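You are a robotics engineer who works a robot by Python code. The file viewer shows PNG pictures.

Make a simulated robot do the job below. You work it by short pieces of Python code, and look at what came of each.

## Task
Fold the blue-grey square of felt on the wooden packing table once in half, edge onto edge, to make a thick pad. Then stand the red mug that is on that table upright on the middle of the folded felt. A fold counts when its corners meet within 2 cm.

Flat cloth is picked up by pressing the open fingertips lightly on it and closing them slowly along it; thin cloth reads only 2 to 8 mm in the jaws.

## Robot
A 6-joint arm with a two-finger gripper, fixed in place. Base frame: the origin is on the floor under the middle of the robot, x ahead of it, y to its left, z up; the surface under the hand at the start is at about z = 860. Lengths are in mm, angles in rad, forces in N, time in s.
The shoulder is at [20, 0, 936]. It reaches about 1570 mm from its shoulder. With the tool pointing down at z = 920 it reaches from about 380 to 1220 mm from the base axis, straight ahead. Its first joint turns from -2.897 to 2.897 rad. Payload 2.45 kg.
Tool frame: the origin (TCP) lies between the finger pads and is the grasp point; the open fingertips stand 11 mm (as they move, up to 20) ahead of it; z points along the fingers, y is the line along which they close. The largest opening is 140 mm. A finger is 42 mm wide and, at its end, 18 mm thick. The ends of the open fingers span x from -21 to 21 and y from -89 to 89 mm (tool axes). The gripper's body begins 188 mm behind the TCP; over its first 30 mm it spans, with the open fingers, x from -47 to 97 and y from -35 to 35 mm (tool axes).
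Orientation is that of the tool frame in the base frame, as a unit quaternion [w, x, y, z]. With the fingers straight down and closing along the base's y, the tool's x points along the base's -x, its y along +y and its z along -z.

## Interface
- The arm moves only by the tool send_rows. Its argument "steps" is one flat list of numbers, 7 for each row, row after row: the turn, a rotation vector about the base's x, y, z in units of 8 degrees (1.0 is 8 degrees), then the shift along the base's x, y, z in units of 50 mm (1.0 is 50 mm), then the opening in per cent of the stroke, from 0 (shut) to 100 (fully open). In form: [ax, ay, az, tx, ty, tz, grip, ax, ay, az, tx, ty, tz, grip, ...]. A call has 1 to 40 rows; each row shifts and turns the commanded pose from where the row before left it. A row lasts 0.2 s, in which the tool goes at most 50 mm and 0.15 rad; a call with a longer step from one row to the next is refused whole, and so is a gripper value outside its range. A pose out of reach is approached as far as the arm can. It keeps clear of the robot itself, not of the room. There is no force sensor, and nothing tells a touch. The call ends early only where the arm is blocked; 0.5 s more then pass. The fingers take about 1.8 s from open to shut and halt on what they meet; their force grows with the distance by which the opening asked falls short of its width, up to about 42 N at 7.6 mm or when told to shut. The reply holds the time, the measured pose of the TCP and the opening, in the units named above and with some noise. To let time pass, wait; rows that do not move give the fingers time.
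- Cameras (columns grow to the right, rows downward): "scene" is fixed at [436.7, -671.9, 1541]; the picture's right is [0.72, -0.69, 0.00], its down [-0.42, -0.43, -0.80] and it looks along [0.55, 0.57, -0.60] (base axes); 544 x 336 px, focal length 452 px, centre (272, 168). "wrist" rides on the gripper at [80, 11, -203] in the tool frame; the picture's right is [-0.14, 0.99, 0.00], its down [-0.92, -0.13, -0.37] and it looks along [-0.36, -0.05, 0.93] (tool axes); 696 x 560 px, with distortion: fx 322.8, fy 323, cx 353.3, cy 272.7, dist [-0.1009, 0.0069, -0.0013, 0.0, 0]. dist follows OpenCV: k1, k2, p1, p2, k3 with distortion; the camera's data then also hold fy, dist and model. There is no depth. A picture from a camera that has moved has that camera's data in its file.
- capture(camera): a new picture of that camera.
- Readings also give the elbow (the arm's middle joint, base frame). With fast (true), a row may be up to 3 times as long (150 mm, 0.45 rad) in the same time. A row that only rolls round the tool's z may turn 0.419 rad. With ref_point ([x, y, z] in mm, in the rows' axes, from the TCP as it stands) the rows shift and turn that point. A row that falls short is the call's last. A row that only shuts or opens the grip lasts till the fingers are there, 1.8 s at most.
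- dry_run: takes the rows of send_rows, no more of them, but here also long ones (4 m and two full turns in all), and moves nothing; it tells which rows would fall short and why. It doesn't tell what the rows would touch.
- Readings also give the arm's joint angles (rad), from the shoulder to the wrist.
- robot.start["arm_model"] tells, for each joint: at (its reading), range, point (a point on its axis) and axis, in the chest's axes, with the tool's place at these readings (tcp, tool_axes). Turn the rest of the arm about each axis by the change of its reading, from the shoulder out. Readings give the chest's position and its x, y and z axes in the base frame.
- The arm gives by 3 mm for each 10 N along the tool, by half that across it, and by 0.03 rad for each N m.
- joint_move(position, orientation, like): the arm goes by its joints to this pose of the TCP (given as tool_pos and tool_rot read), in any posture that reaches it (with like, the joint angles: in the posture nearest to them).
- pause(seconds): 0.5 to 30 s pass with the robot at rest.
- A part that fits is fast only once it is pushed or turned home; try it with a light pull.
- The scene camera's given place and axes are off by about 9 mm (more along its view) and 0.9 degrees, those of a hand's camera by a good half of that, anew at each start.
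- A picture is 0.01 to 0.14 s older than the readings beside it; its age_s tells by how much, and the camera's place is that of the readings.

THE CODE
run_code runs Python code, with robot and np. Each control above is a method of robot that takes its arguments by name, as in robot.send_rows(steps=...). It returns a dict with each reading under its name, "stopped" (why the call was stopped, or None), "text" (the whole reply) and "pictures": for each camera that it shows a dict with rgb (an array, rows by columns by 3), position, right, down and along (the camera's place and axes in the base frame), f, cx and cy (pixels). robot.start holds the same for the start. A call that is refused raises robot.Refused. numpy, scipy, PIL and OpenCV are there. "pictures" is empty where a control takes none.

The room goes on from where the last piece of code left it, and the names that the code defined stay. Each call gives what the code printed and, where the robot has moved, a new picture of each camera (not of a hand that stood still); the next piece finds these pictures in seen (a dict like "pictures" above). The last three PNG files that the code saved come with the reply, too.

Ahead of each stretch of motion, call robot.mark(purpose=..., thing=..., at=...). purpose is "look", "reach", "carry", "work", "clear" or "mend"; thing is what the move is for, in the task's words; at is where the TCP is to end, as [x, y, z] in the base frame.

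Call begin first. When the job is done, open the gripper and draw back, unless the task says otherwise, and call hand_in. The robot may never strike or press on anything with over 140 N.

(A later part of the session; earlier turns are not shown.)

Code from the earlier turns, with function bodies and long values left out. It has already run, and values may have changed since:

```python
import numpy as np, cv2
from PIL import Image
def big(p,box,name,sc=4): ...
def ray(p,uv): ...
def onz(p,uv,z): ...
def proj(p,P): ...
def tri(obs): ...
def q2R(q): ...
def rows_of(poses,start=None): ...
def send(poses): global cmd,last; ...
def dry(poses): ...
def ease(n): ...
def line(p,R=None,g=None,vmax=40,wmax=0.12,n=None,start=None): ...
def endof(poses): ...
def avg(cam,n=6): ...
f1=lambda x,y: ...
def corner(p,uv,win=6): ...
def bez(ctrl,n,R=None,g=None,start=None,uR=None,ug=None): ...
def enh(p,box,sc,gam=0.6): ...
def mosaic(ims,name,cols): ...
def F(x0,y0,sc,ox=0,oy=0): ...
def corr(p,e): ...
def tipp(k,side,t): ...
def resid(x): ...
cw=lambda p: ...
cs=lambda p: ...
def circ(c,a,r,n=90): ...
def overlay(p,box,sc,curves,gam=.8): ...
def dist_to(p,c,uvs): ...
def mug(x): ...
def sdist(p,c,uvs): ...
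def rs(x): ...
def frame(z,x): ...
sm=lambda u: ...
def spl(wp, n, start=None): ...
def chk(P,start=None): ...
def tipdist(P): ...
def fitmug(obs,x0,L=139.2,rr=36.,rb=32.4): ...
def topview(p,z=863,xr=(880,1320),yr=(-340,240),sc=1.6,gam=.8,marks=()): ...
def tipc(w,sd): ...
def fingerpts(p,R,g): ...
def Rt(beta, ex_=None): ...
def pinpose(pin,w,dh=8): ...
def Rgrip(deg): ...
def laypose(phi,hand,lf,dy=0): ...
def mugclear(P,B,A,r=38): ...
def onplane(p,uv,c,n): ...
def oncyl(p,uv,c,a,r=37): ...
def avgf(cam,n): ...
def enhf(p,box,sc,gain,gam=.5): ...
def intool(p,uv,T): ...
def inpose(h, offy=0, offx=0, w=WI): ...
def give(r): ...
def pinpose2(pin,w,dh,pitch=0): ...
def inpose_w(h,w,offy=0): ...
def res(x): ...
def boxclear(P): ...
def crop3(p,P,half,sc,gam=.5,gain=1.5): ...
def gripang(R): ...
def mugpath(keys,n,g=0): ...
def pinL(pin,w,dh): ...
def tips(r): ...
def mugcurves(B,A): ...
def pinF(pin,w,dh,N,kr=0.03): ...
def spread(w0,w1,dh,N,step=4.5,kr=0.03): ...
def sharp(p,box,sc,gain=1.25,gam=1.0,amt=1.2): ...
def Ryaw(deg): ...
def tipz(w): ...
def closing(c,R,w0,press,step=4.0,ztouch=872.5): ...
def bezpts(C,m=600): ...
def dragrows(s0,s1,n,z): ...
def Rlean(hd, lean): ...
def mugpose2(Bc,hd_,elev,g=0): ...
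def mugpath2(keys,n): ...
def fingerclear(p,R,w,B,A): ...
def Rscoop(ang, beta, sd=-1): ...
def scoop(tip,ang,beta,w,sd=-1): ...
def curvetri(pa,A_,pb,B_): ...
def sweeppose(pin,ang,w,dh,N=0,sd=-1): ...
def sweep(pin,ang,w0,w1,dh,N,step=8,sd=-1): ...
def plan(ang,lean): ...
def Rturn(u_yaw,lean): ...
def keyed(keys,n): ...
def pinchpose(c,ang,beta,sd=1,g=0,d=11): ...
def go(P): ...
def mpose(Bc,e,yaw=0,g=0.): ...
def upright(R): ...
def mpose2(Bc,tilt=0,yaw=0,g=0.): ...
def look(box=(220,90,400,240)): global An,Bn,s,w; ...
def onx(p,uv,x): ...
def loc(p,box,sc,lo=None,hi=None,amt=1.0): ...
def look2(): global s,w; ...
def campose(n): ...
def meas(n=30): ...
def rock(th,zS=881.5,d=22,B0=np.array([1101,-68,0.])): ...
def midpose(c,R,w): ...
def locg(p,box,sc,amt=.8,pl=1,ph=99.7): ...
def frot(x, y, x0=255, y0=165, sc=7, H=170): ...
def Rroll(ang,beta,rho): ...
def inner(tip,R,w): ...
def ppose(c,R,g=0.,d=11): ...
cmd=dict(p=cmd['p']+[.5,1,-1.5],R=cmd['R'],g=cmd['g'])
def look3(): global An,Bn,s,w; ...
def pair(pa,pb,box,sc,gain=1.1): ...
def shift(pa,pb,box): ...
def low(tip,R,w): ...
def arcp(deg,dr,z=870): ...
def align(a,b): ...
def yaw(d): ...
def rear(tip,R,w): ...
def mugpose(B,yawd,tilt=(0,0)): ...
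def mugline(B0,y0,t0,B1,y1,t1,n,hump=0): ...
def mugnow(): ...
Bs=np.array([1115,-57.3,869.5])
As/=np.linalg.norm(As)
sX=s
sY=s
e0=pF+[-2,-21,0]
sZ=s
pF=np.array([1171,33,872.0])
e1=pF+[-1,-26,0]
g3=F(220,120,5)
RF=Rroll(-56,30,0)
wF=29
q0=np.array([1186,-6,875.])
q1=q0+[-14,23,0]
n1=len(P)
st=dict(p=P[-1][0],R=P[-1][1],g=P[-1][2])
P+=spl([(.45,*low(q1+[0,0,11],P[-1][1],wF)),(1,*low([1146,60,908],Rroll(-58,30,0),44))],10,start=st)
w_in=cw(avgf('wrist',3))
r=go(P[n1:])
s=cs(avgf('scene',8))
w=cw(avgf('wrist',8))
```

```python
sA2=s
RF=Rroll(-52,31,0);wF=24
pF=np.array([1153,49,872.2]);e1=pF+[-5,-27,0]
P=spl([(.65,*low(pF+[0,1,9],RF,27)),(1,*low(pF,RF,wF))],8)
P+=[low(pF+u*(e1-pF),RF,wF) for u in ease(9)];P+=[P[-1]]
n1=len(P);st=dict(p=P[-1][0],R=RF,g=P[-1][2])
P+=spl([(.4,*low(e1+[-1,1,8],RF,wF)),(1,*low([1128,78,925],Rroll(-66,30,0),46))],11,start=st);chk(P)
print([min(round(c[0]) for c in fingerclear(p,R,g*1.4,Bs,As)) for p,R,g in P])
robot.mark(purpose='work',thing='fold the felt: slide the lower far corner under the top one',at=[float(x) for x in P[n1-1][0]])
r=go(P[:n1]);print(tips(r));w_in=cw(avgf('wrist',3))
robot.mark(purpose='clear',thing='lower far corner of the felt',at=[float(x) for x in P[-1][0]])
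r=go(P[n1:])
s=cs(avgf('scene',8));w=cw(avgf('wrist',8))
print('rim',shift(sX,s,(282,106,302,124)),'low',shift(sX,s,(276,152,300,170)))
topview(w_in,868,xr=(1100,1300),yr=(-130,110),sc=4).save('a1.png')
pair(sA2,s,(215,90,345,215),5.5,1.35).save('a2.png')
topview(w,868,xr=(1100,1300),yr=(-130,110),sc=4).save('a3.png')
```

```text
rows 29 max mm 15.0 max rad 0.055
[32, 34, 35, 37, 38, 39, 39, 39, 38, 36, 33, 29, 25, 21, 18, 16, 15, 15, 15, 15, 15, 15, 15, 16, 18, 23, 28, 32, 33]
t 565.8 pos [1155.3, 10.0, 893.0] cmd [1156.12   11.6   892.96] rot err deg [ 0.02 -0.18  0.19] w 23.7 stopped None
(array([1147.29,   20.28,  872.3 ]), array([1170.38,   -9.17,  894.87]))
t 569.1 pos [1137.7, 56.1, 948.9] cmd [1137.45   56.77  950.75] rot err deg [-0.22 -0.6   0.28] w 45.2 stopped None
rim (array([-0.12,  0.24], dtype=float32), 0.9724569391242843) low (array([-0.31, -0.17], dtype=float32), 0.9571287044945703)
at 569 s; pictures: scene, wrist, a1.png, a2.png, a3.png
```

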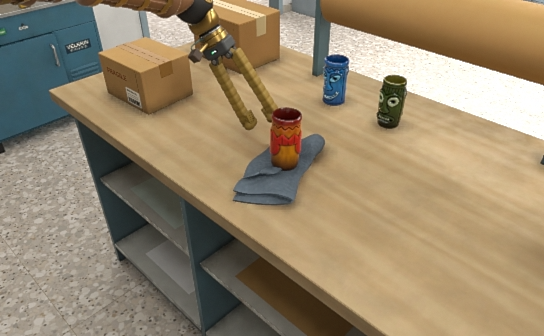

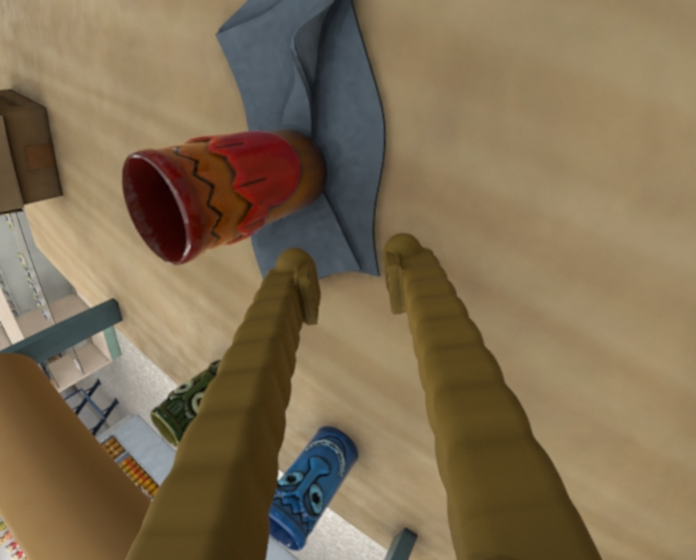

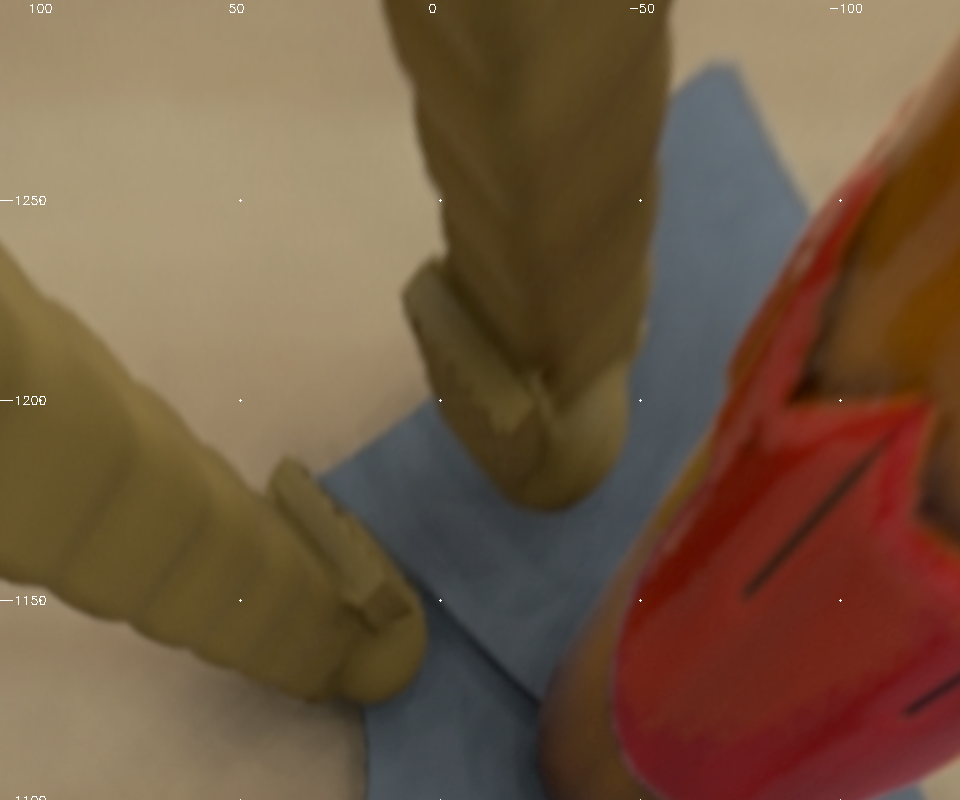

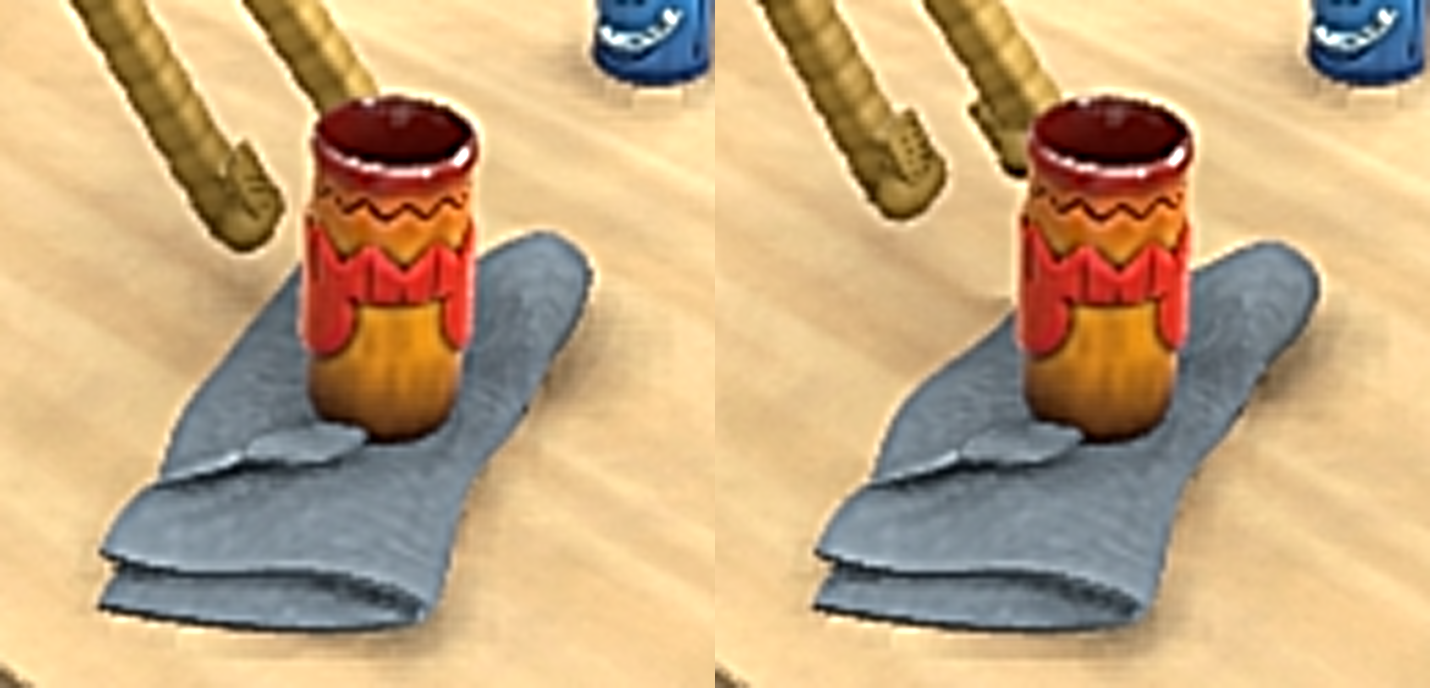

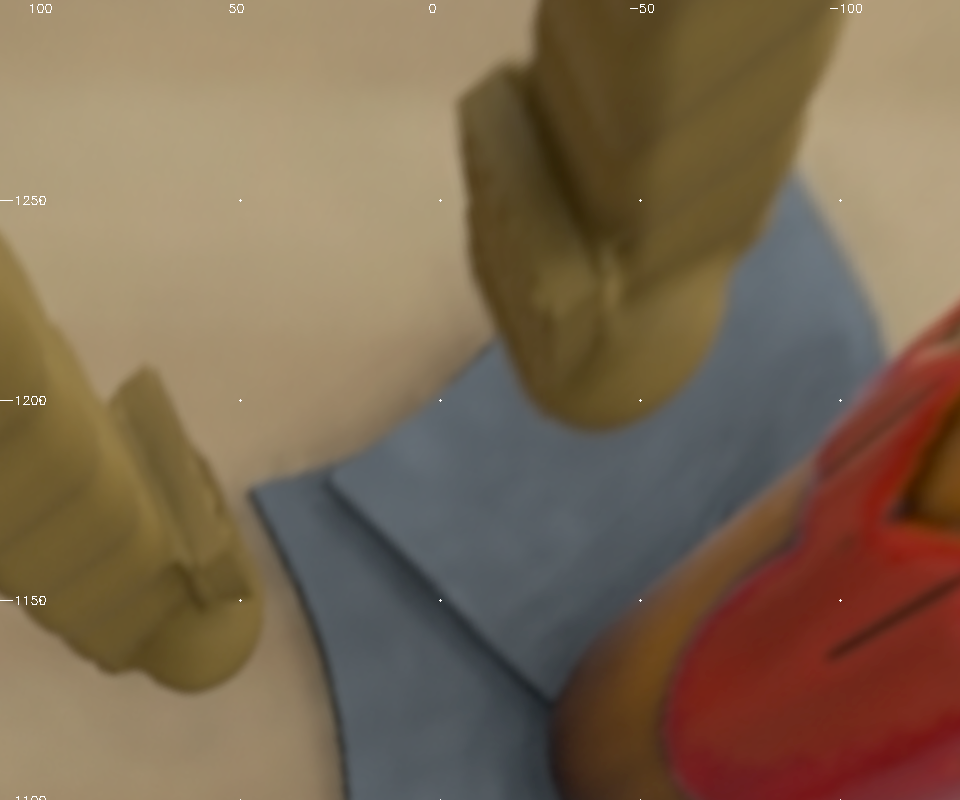

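```python
sA3=s;wA3=w
sharp(w,(330,230,410,300),14,1.6).save('a1.png')
RF=Rroll(-52,28,0);wF=26;nF=np.array([np.cos(np.radians(-55)),np.sin(np.radians(-55)),0])
edge=np.array([1174,44,0.])
pF=edge-14*nF+[0,0,869.8];e1=pF+22*nF
P=spl([(.7,*low(pF+[-2,3,10],RF,29)),(1,*low(pF,RF,wF))],10)
P+=[low(pF+u*(e1-pF),RF,wF) for u in ease(8)];P+=[P[-1]]
n1=len(P);st=dict(p=P[-1][0],R=RF,g=P[-1][2])
P+=spl([(.4,*low(e1-7*nF+[0,0,7],RF,wF)),(1,*low([1128,78,925],Rroll(-66,30,0),46))],11,start=st);chk(P)
print(pF,e1,[min(round(c[0]) for c in fingerclear(p,R,g*1.4,Bs,As)) for p,R,g in P])
robot.mark(purpose='work',thing='fold the felt: slide the lower far corner under the top one',at=[float(x) for x in P[n1-1][0]])
r=go(P[:n1]);print(tips(r));w_in=cw(avgf('wrist',3))
robot.mark(purpose='clear',thing='lower far corner of the felt',at=[float(x) for x in P[-1][0]])
r=go(P[n1:])
s=cs(avgf('scene',8));w=cw(avgf('wrist',8))
print('rim',shift(sX,s,(282,106,302,124)),'low',shift(sX,s,(276,152,300,170)))
sharp(w,(330,230,410,300),14,1.6).save('a2.png')
topview(w,868,xr=(1100,1300),yr=(-130,110),sc=4).save('a3.png')
```

```text
rows 30 max mm 16.2 max rad 0.055
[1165.97   55.47  869.8 ] [1178.59   37.45  869.8 ] [34, 36, 38, 42, 46, 50, 51, 52, 52, 52, 52, 51, 50, 50, 49, 48, 48, 47, 47, 47, 48, 48, 48, 48, 44, 40, 36, 34, 34, 33]
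t 572.4 pos [1177.6, 36.1, 889.7] cmd [1187.91   25.51  890.31] rot err deg [0.05 0.08 0.35] w 26.3 stopped stopped in row 15: the arm was blocked; the commanded pose is now the measured one
(array([1168.09,   48.1 ,  869.15]), array([1193.49,   16.02,  890.82]))
t 574.8 pos [1127.7, 65.7, 950.3] cmd [1137.45   56.77  950.75] rot err deg [ 0.15 -0.07  0.16] w 45.9 stopped None
rim (array([-0.12,  0.24], dtype=float32), 0.9724851475900245) low (array([-0.08, -0.28], dtype=float32), 0.9351796728452555)
at 575 s; pictures: scene, wrist, a1.png, a2.png, a3.png
```

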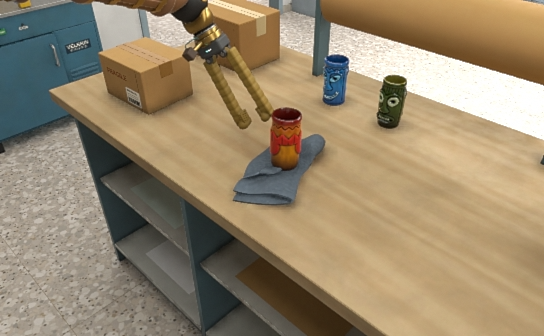

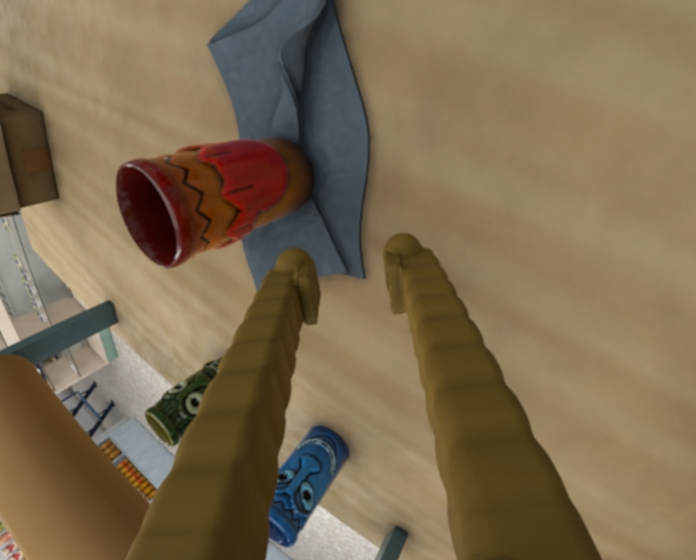

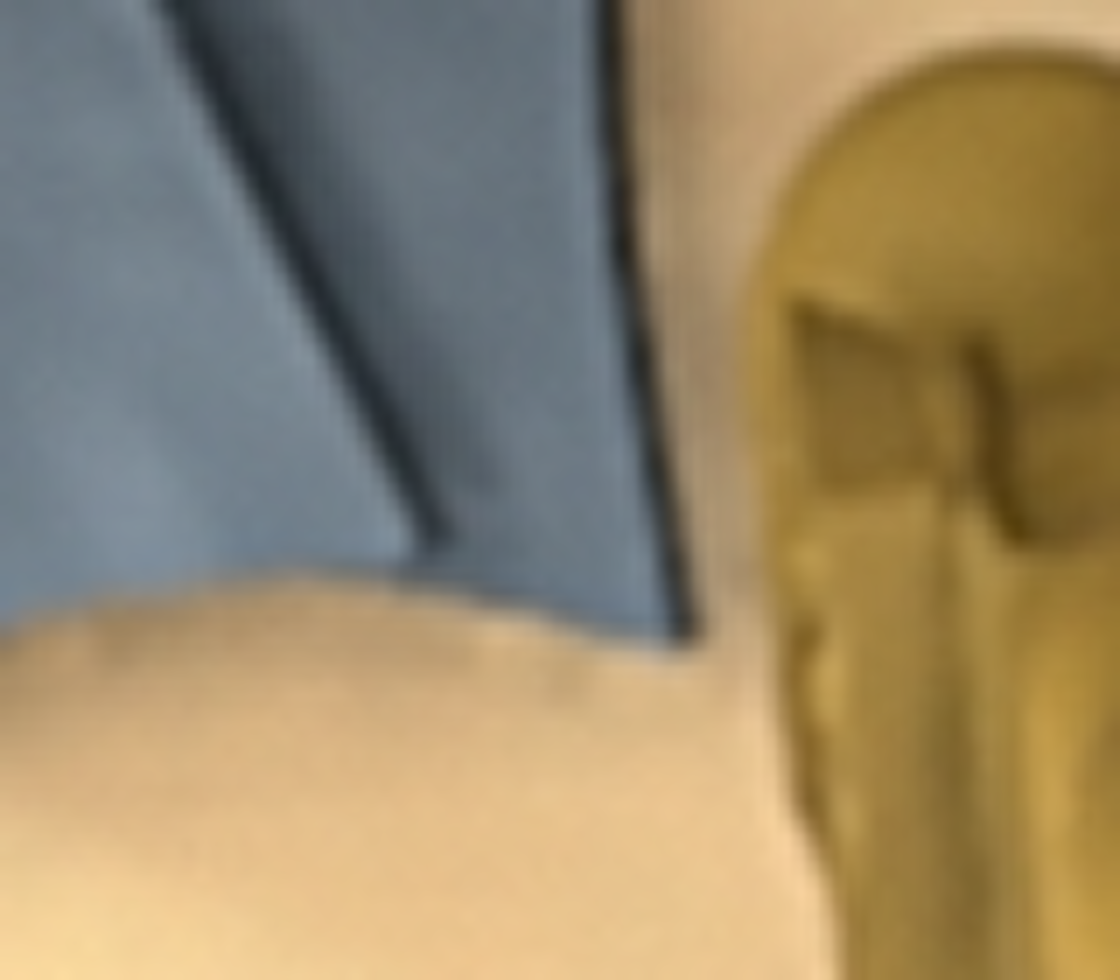

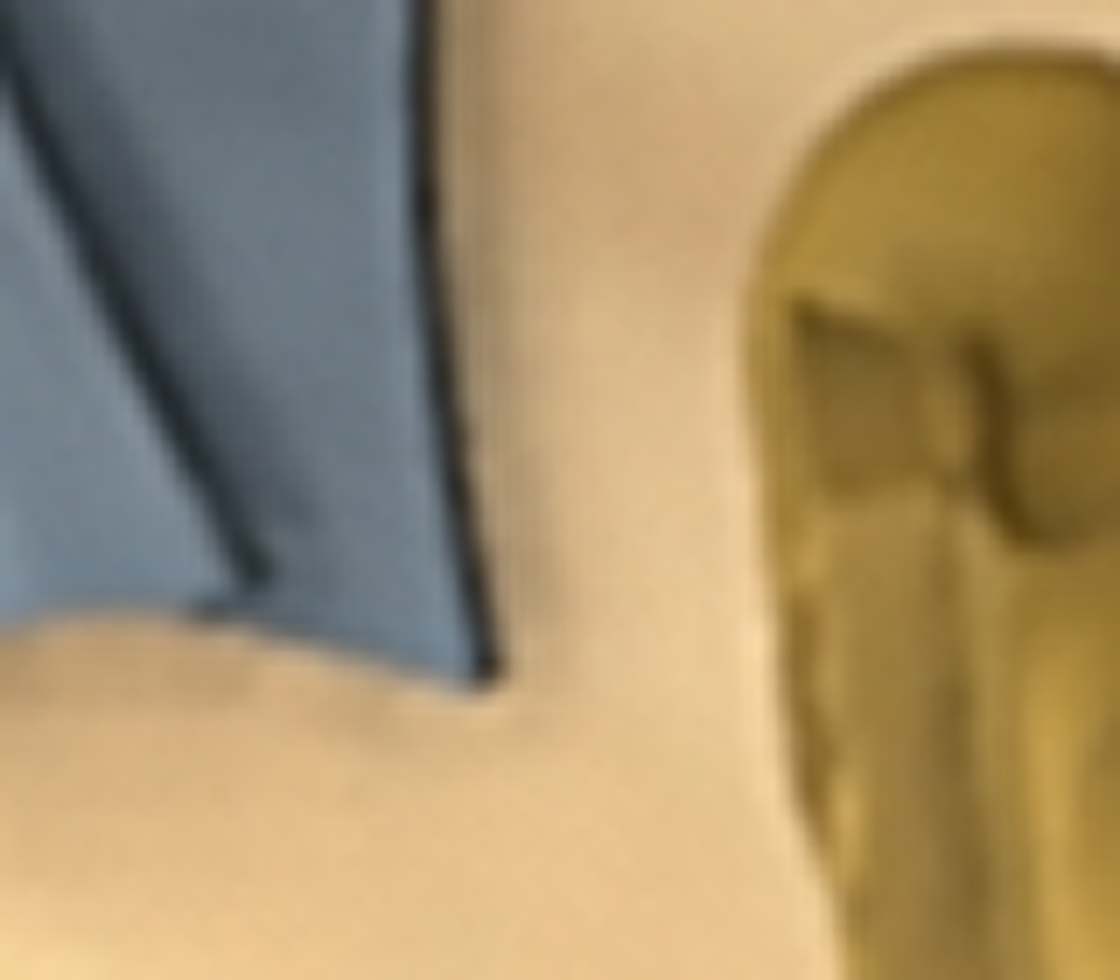

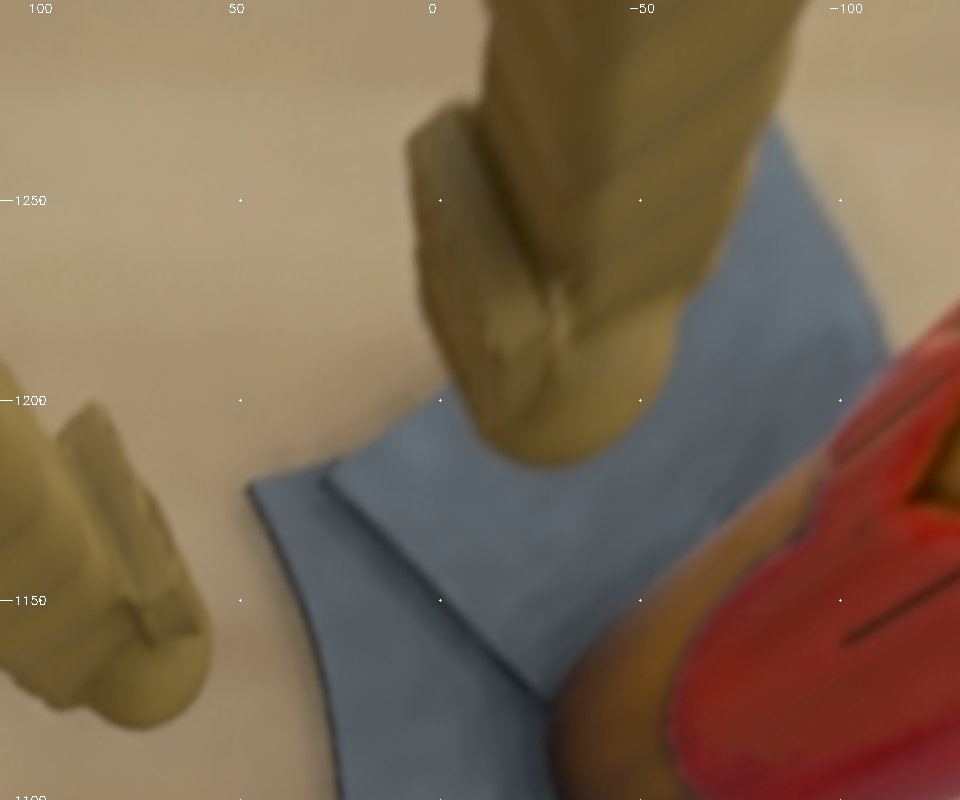

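```python
cmd['p']=np.array([1127.5,66.3,950.8])
s1=avgf('scene',12);w1=avgf('wrist',6)
Image.fromarray(s1['rgb']).resize((1088,672),Image.BICUBIC).save('a.png')
Image.fromarray(w1['rgb']).save('b.png')
topview(s1,z=866,xr=(880,1320),yr=(-240,140),sc=2.2).save('c.png')
```

```text
at 575 s; pictures: a.png, b.png, c.png
```

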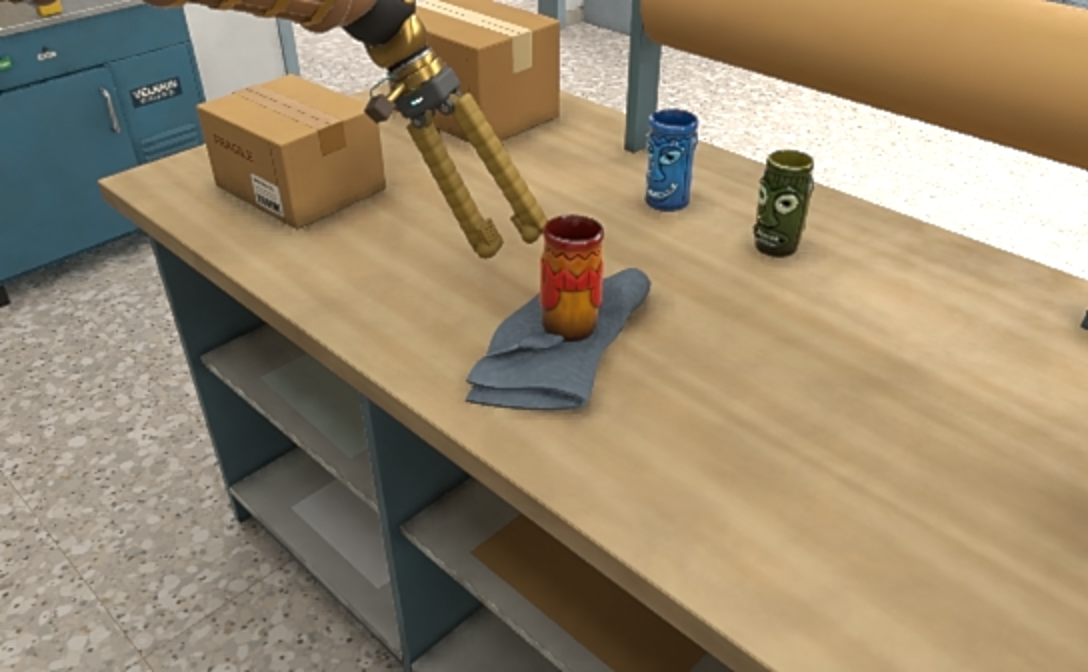

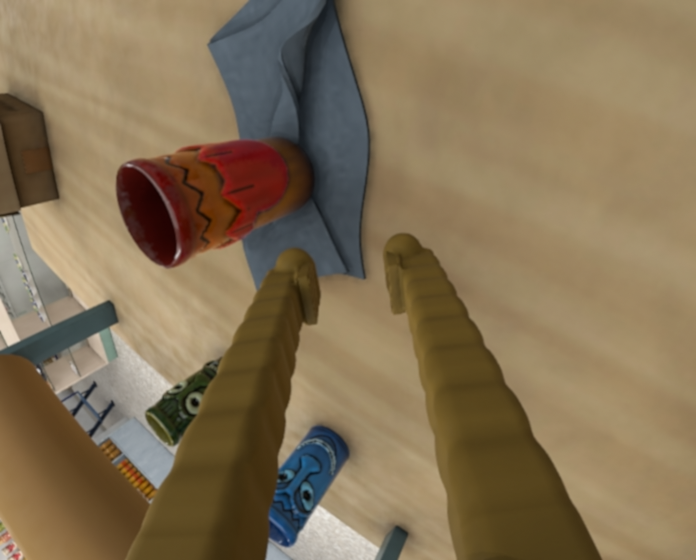

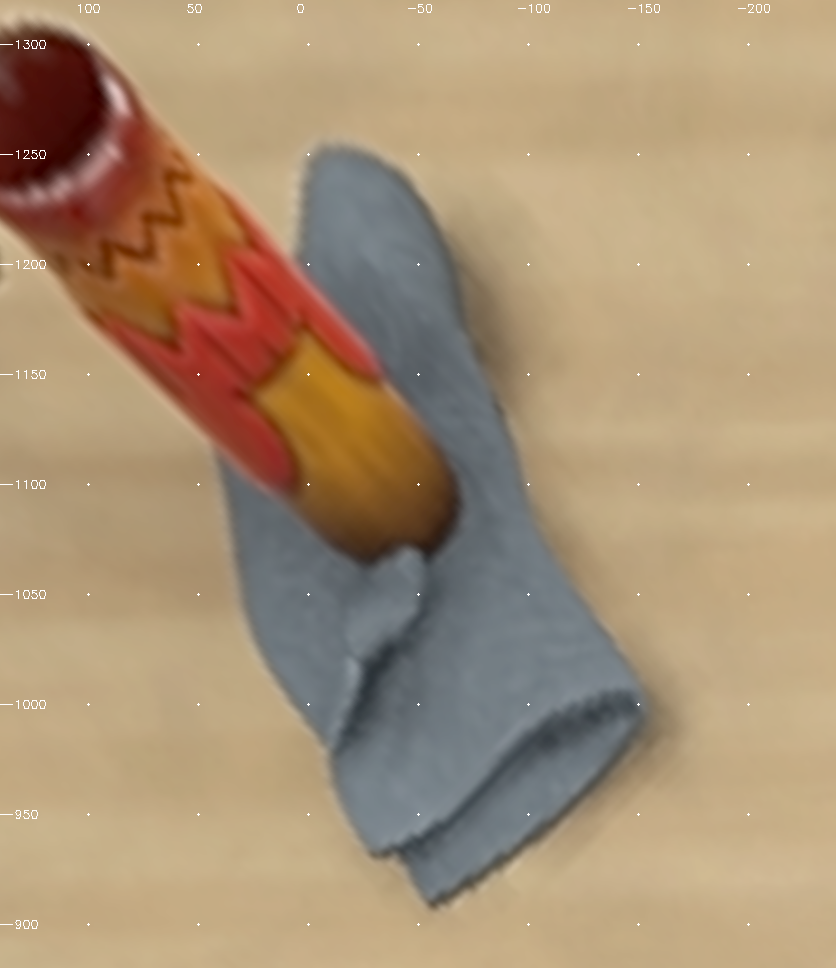

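```python
S=cs(s1);W=cw(w1)
loc(s1,(222,150,312,212),12).save('a.png')
loc(w1,(190,0,400,300),4).save('b.png')
topview(W,z=866,xr=(880,1320),yr=(-240,140),sc=2.2).save('c.png')
```

```text
at 575 s; pictures: a.png, b.png, c.png
```

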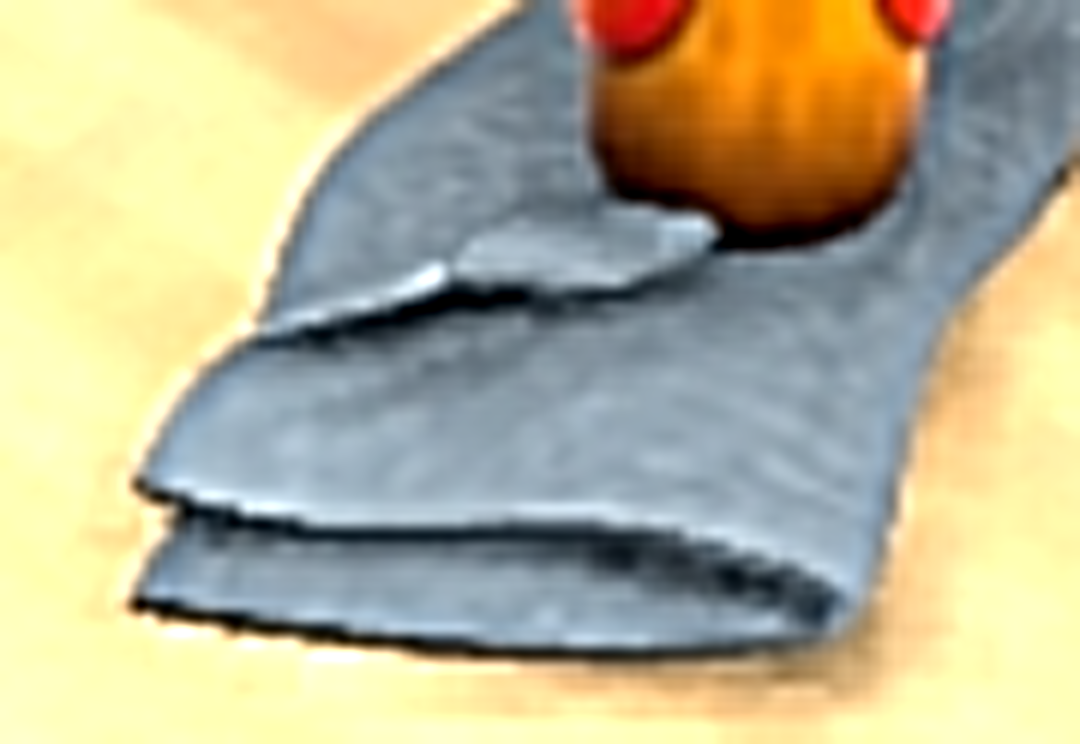

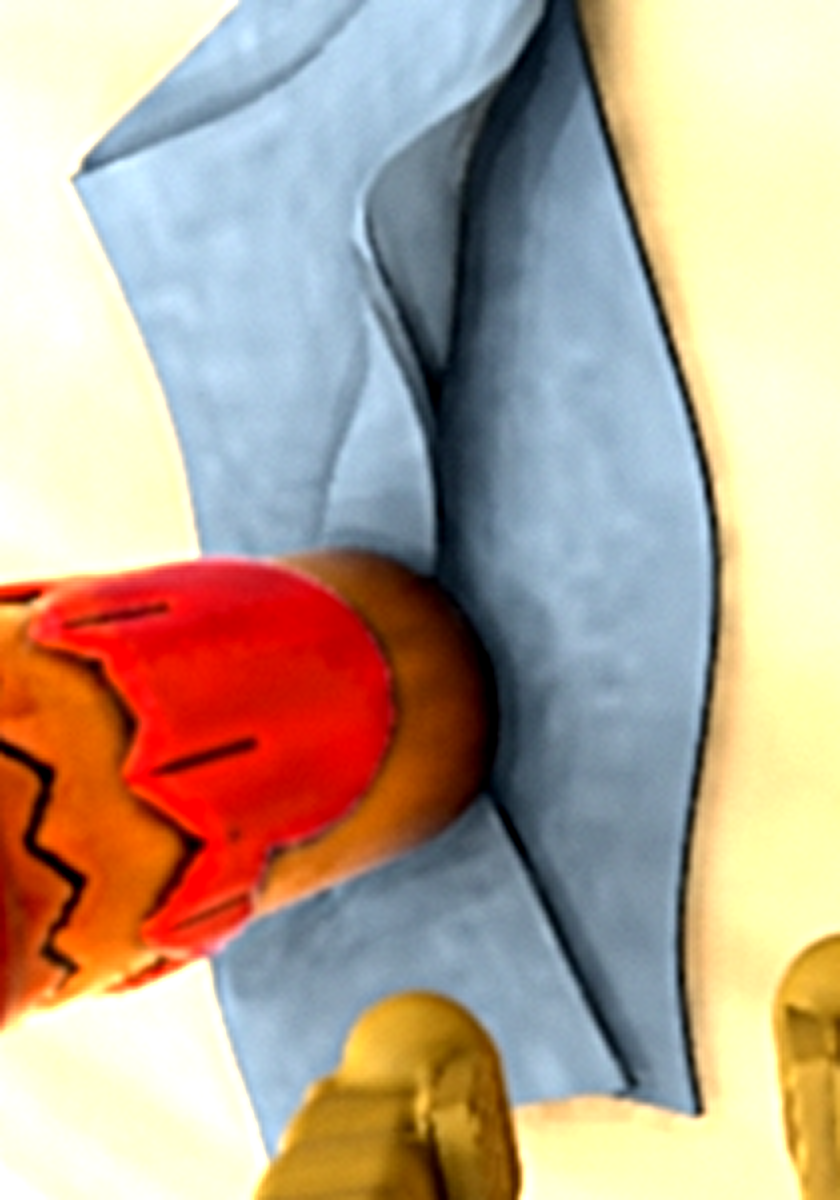

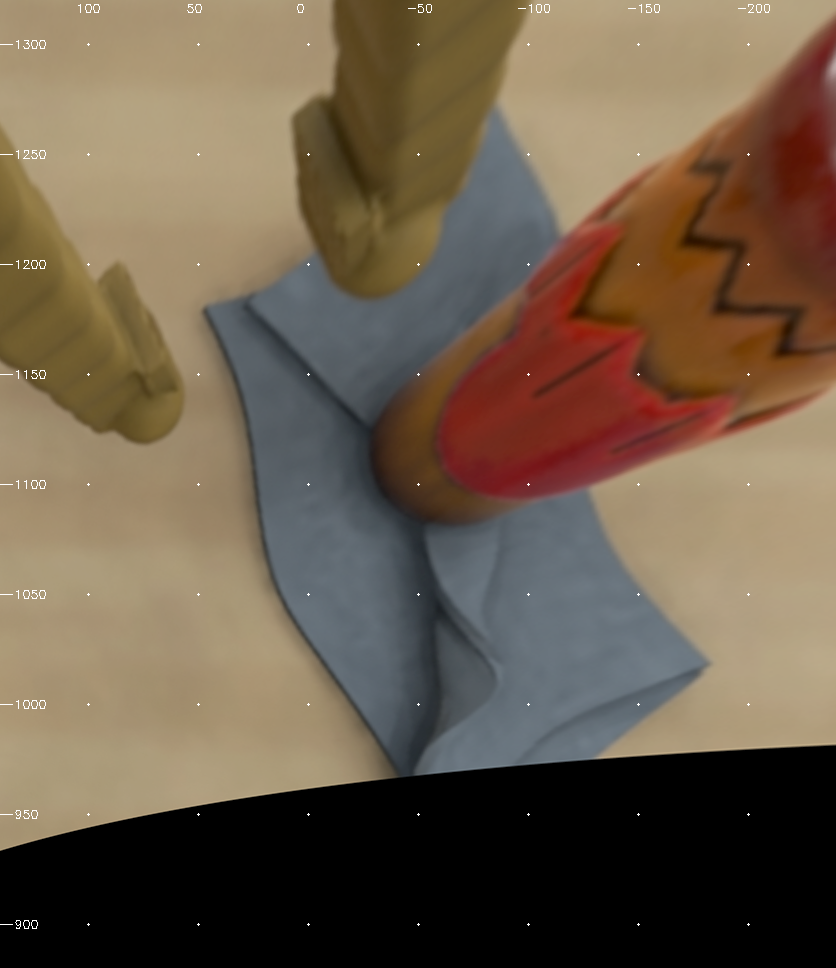

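```python
f=F(190,0,4)
for n,uv,z in [('FR',(702,1113),865),('FL',(634,1086),869.5),('lo1',(684,1000),865),('lo2',(682,900),865),('lo3',(695,780),865),('lo4',(718,560),865),('lo5',(690,410),865),('lo6',(578,20),865),('top1',(488,795),869.5),('top2',(560,935),869.5)]:
    print(n,onz(W,f(*uv),z).round(1))
fs=F(222,150,12)
for n,uv,zs in [('NR',(130,603),(865,)),('NL',(135,483),(869,875,880,885))]:
    for z in zs: print(n,onz(S,fs(*uv),z).round(1))
Bs=np.array([1115,-57,869.5]);As=np.array([0,0,1.])
R=Rroll(-48,28,0)
for t in ([1139,19,872],[1146.5,5,872]):
    print(fingerclear(*low(t,R,46)[:2],46,Bs,As), (low(t,R,46)[0]+R.apply(tipc(46,-1))).round(1))
```

```text
FR [1179.7   47.5  865. ]
FL [1178.9   30.3  869.5]
lo1 [1153.7   35.   865. ]
lo2 [1130.4   27.8  865. ]
lo3 [1103.    23.4  865. ]
lo4 [1057.8   16.   865. ]
lo5 [1032.3    2.1  865. ]
lo6 [969.9 -40.5 865. ]
top1 [1124.7  -25.2  869.5]
top2 [1150.1    1.5  869.5]
NR [932.1 -64.  865. ]
NL [953.7 -41.5 869. ]
NL [949.1 -47.2 875. ]
NL [945.3 -51.9 880. ]
NL [941.5 -56.6 885. ]
[(np.float64(7.9), 59), (np.float64(25.9), 7)] [1178.   -24.3  903. ]
[(np.float64(4.6), 84), (np.float64(14.3), 11)] [1185.5  -38.3  903. ]
at 575 s; pictures: none, as the robot has not moved
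```

```python
for uv in [(262,330),(278,270),(300,205),(335,150),(390,100),(450,55),(515,5)]:
    print(uv,onz(S,fs(*uv),865).round(1))
A_=[fs(*uv) for uv in [(278,270),(300,205),(335,150),(390,100),(450,55),(515,5)]]
B_=[f(*uv) for uv in [(578,20),(610,140),(650,280),(690,410),(712,490),(718,560),(712,660),(695,780),(682,900),(684,1000),(702,1113)]]
curvetri(S,A_,W,B_)
print('top edge near')
A_=[fs(*uv) for uv in [(175,410),(215,365),(262,335),(350,298),(440,268),(480,230),(540,208),(600,203)]]
B_=[f(*uv) for uv in [(548,5),(520,55),(470,100),(410,140),(370,190),(372,250),(405,330),(428,410),(436,490),(436,570)]]
curvetri(S,A_,W,B_)
topview(S,z=865,xr=(880,1320),yr=(-240,140),sc=2.2).save('c.png')
```

```text
(262, 330) [1007.3  -19.7  865. ]
(278, 270) [1023.2   -7.2  865. ]
(300, 205) [1041.8    6.   865. ]
(335, 150) [1060.3   15.   865. ]
(390, 100) [1081.1   19.8  865. ]
(450, 55) [1101.9   22.6  865. ]
(515, 5) [1125.3   26.1  865. ]
[1025.9   -4.2  862. ] 0.1 2.7
[1043.9    8.5  862.5] 0.0 3.9
[1061.9   16.4  863.6] 0.3 5.2
[1081.1   20.3  864.6] 0.4 6.1
[1102.5   23.1  864.5] 0.0 7.0
[1125.7   26.6  864.4] 0.2 7.8
top edge near
[969.2 -38.4 877.2] 1.3 0.0
[978.4 -38.6 882.8] 0.0 0.8
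[987.  -42.8 887.6] 0.2 1.7
[1001.1  -53.9  895.2] 0.1 3.3
[1023.7  -55.7  891.1] 0.0 5.4
[1044.   -46.4  884.8] 0.1 7.0
[1062.9  -44.6  879.3] 0.2 8.2
[1078.2  -46.6  873.3] 0.0 9.0
at 575 s; pictures: c.png
```

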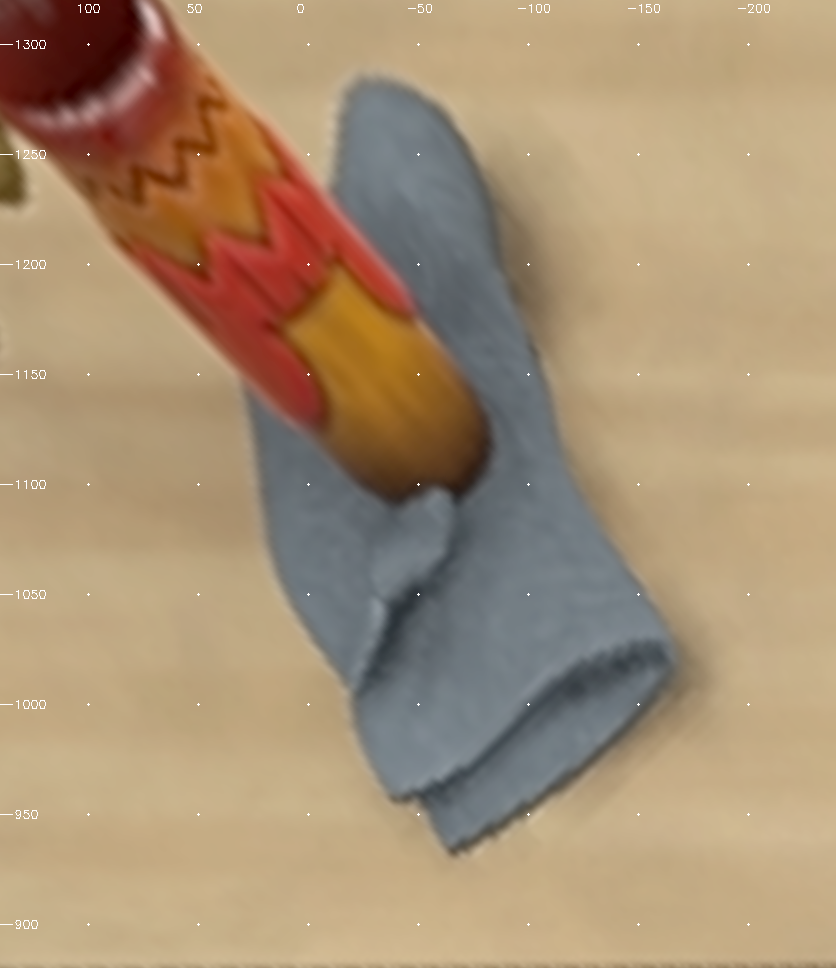

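```python
R=Rroll(-66,30,0);w=46
t0=np.array([1177,13,875.5]);d=np.array([np.cos(np.radians(128)),np.sin(np.radians(128)),0])
print(tips(last))
for t in(t0,t0+15*d): print(fingerclear(*low(t,R,w)[:2],w,Bs,As))
robot.mark(purpose='work',thing='far corner of the felt',at=list(map(float,low(t0+15*d,R,w)[0])))
P=spl([(.62,*low(t0+[-2,3,18],R,w)),(1,*low(t0+[0,0,1.5],R,w))],9);chk(P)
r=go(P);print(r['stopped'],tips(r),give(r))
wa=avgf('wrist',4);sa=avgf('scene',6)
loc(wa,(230,130,430,330),4).save('a.png')
```

```text
(array([1118.24,   86.93,  924.62]), array([1141.56,   34.77,  957.46]))
[(np.float64(24.4), 64), (np.float64(37.8), 10)]
[(np.float64(20.6), 51), (np.float64(42.9), 10)]
rows 9 max mm 24.5 max rad 0.0
t 576.9 pos [1187.9, -6.9, 902.1] cmd [1186.45   -8.23  902.75] rot err deg [ 0.03 -0.01  0.02] w 45.9 stopped None
None (array([1178.46,   14.3 ,  876.38]), array([1201.69,  -37.85,  909.31])) -0.252237358166056
at 577 s; pictures: scene, wrist, a.png
```

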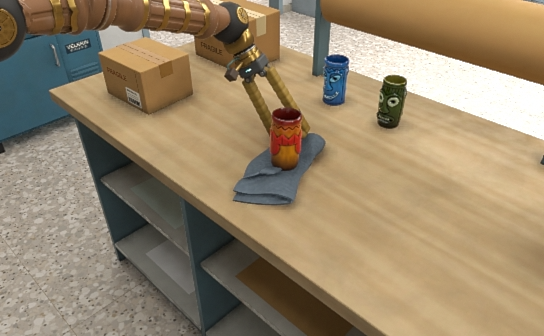

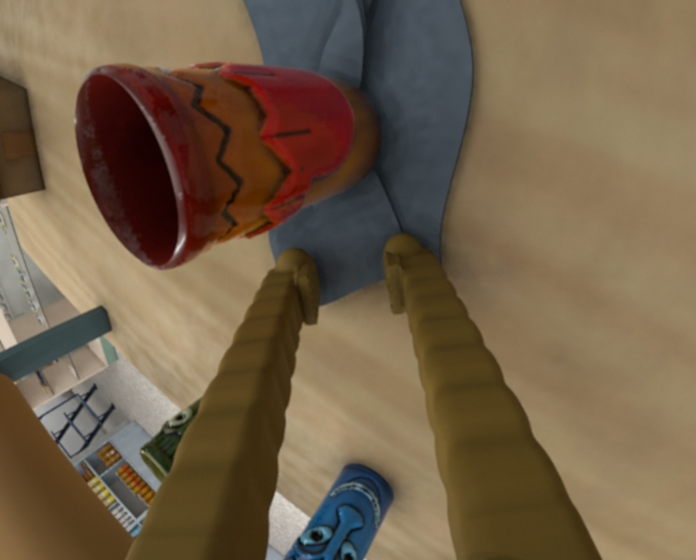

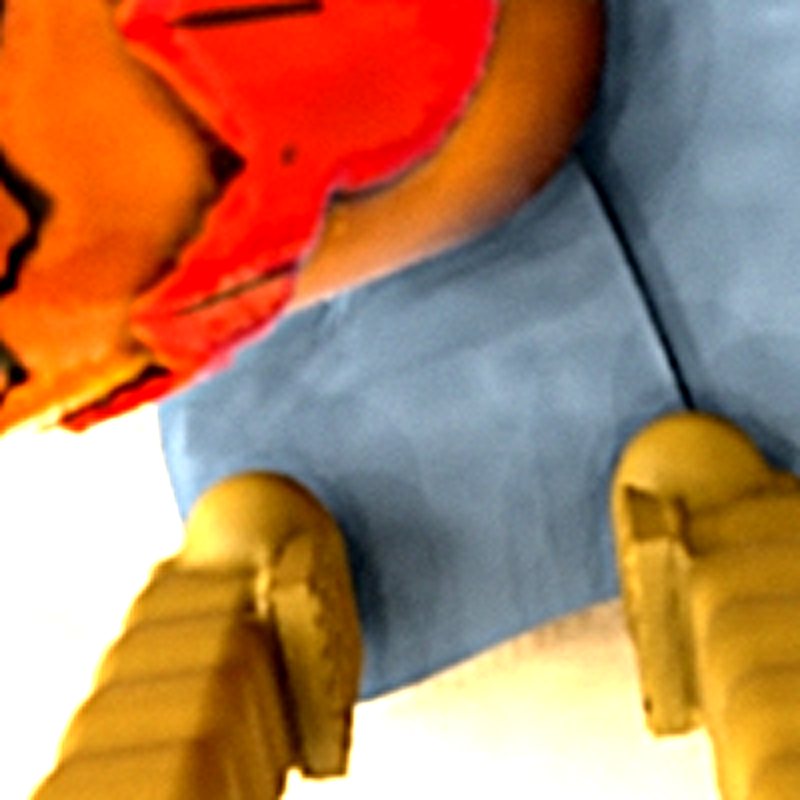

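```python
P=spl([(.25,*low(t0+[0,0,.3],R,w)),(1,*low(t0+15*d+[0,0,.3],R,w))],8);chk(P)
r=go(P);print(r['stopped'],tips(r),give(r))
wb=avgf('wrist',4);sb=avgf('scene',6)
print(shift(s1,sb,(282,106,302,124)))
topview(cw(wa),z=867,xr=(1040,1300),yr=(-140,100),sc=3).save('a.png')
topview(cw(wb),z=867,xr=(1040,1300),yr=(-140,100),sc=3).save('b.png')
pair(sa,sb,(225,100,335,210),6).save('c.png')
```

```text
rows 8 max mm 3.6 max rad 0.0
t 579.3 pos [1177.3, 6.9, 903.1] cmd [1177.22    3.59  901.55] rot err deg [-0.12 -0.01  0.15] w 45.5 stopped None
None (array([1167.89,   27.85,  877.42]), array([1191.09,  -23.85,  910.28])) 2.8349684491255074
(array([-0.78, -0.38], dtype=float32), 0.8995557606826488)
at 579 s; pictures: scene, wrist, a.png, b.png, c.png
```

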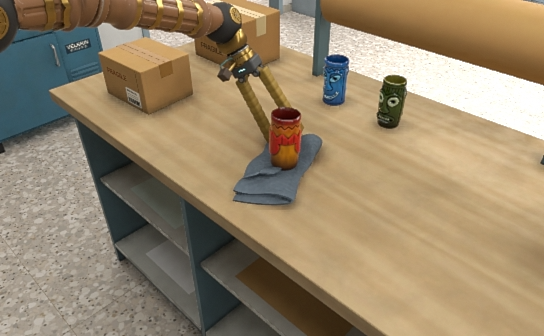

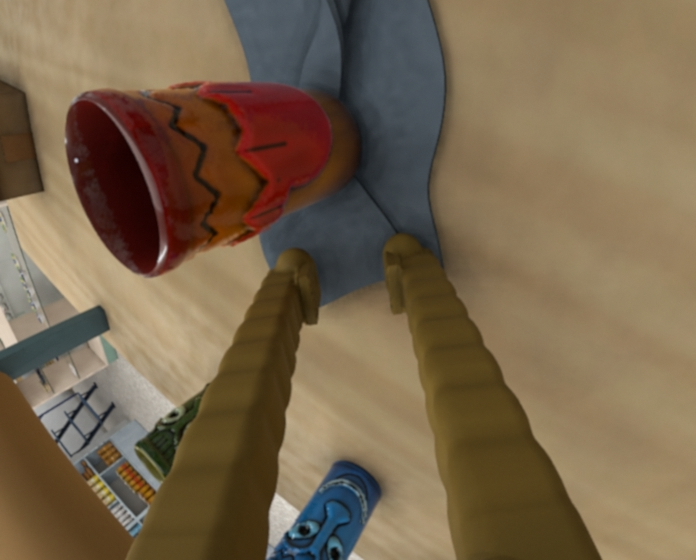

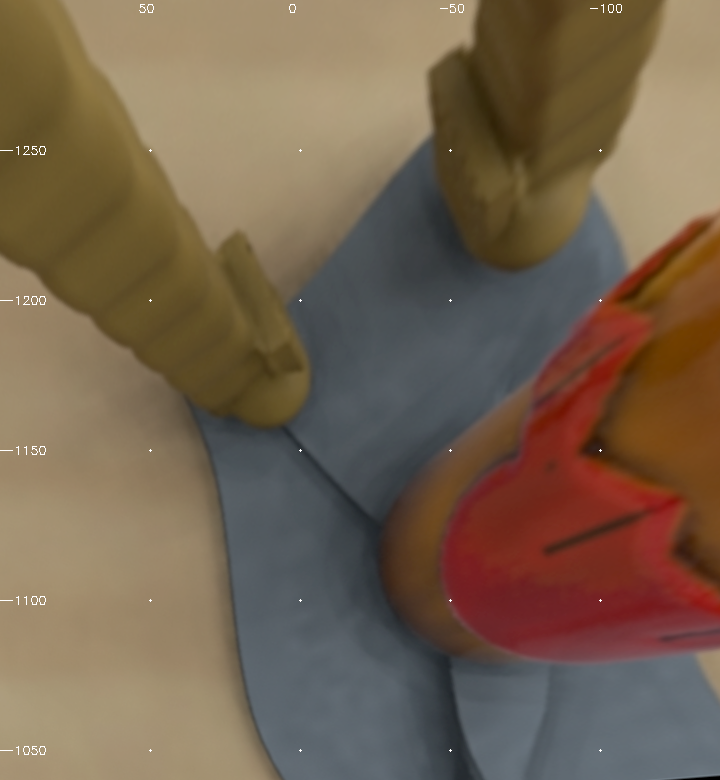

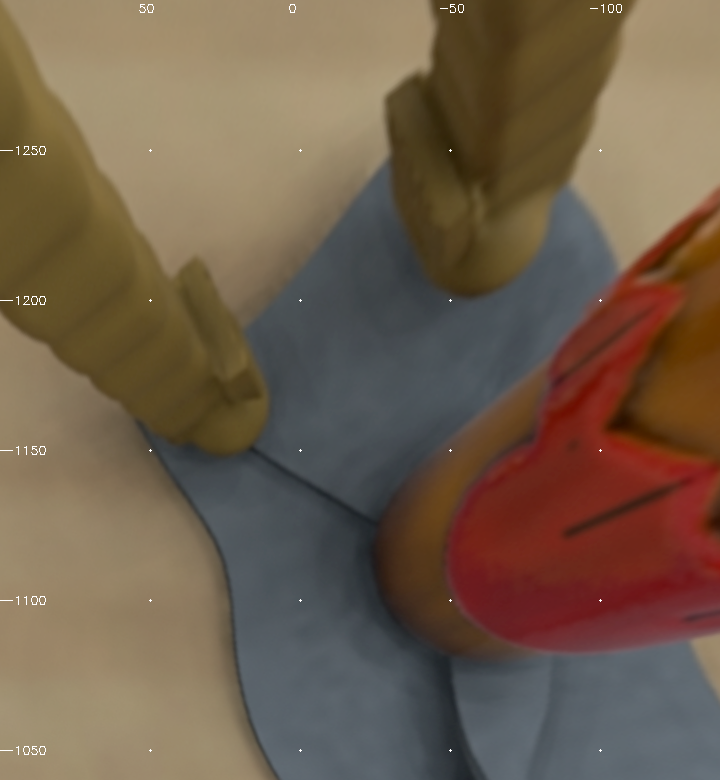

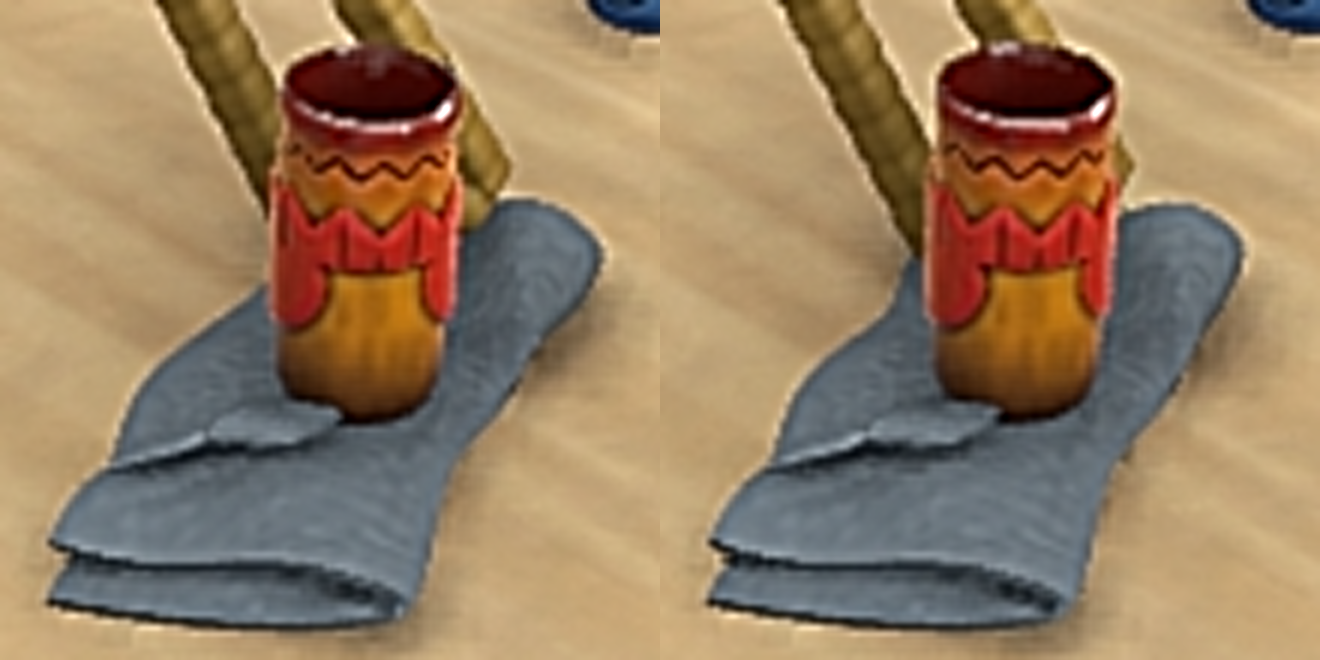

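```python
t1=t0+15*d
robot.mark(purpose='clear',thing='far corner of the felt',at=list(map(float,low([1115,75,930],R,w)[0])))
P=spl([(.35,*low(t1+[-1,1,13],R,w)),(1,*low([1115,75,930],R,w))],9);chk(P)
r=go(P);print(r['stopped'],tips(r))
wc=avgf('wrist',6);sc_=avgf('scene',8)
print(shift(s1,sc_,(282,106,302,124)))
topview(cw(wc),z=867,xr=(940,1300),yr=(-180,100),sc=2.6).save('a.png')
loc(wc,(250,150,430,330),5).save('b.png')
```

```text
rows 9 max mm 19.8 max rad 0.0
t 581.4 pos [1124.4, 55.0, 956.7] cmd [1124.45   53.77  955.75] rot err deg [-0.29 -0.27  0.19] w 46.2 stopped None
None (array([1114.96,   76.15,  930.75]), array([1138.3 ,   24.02,  964.23]))
(array([-0.87, -0.36], dtype=float32), 0.9522623384087121)
at 581 s; pictures: scene, wrist, a.png, b.png
```

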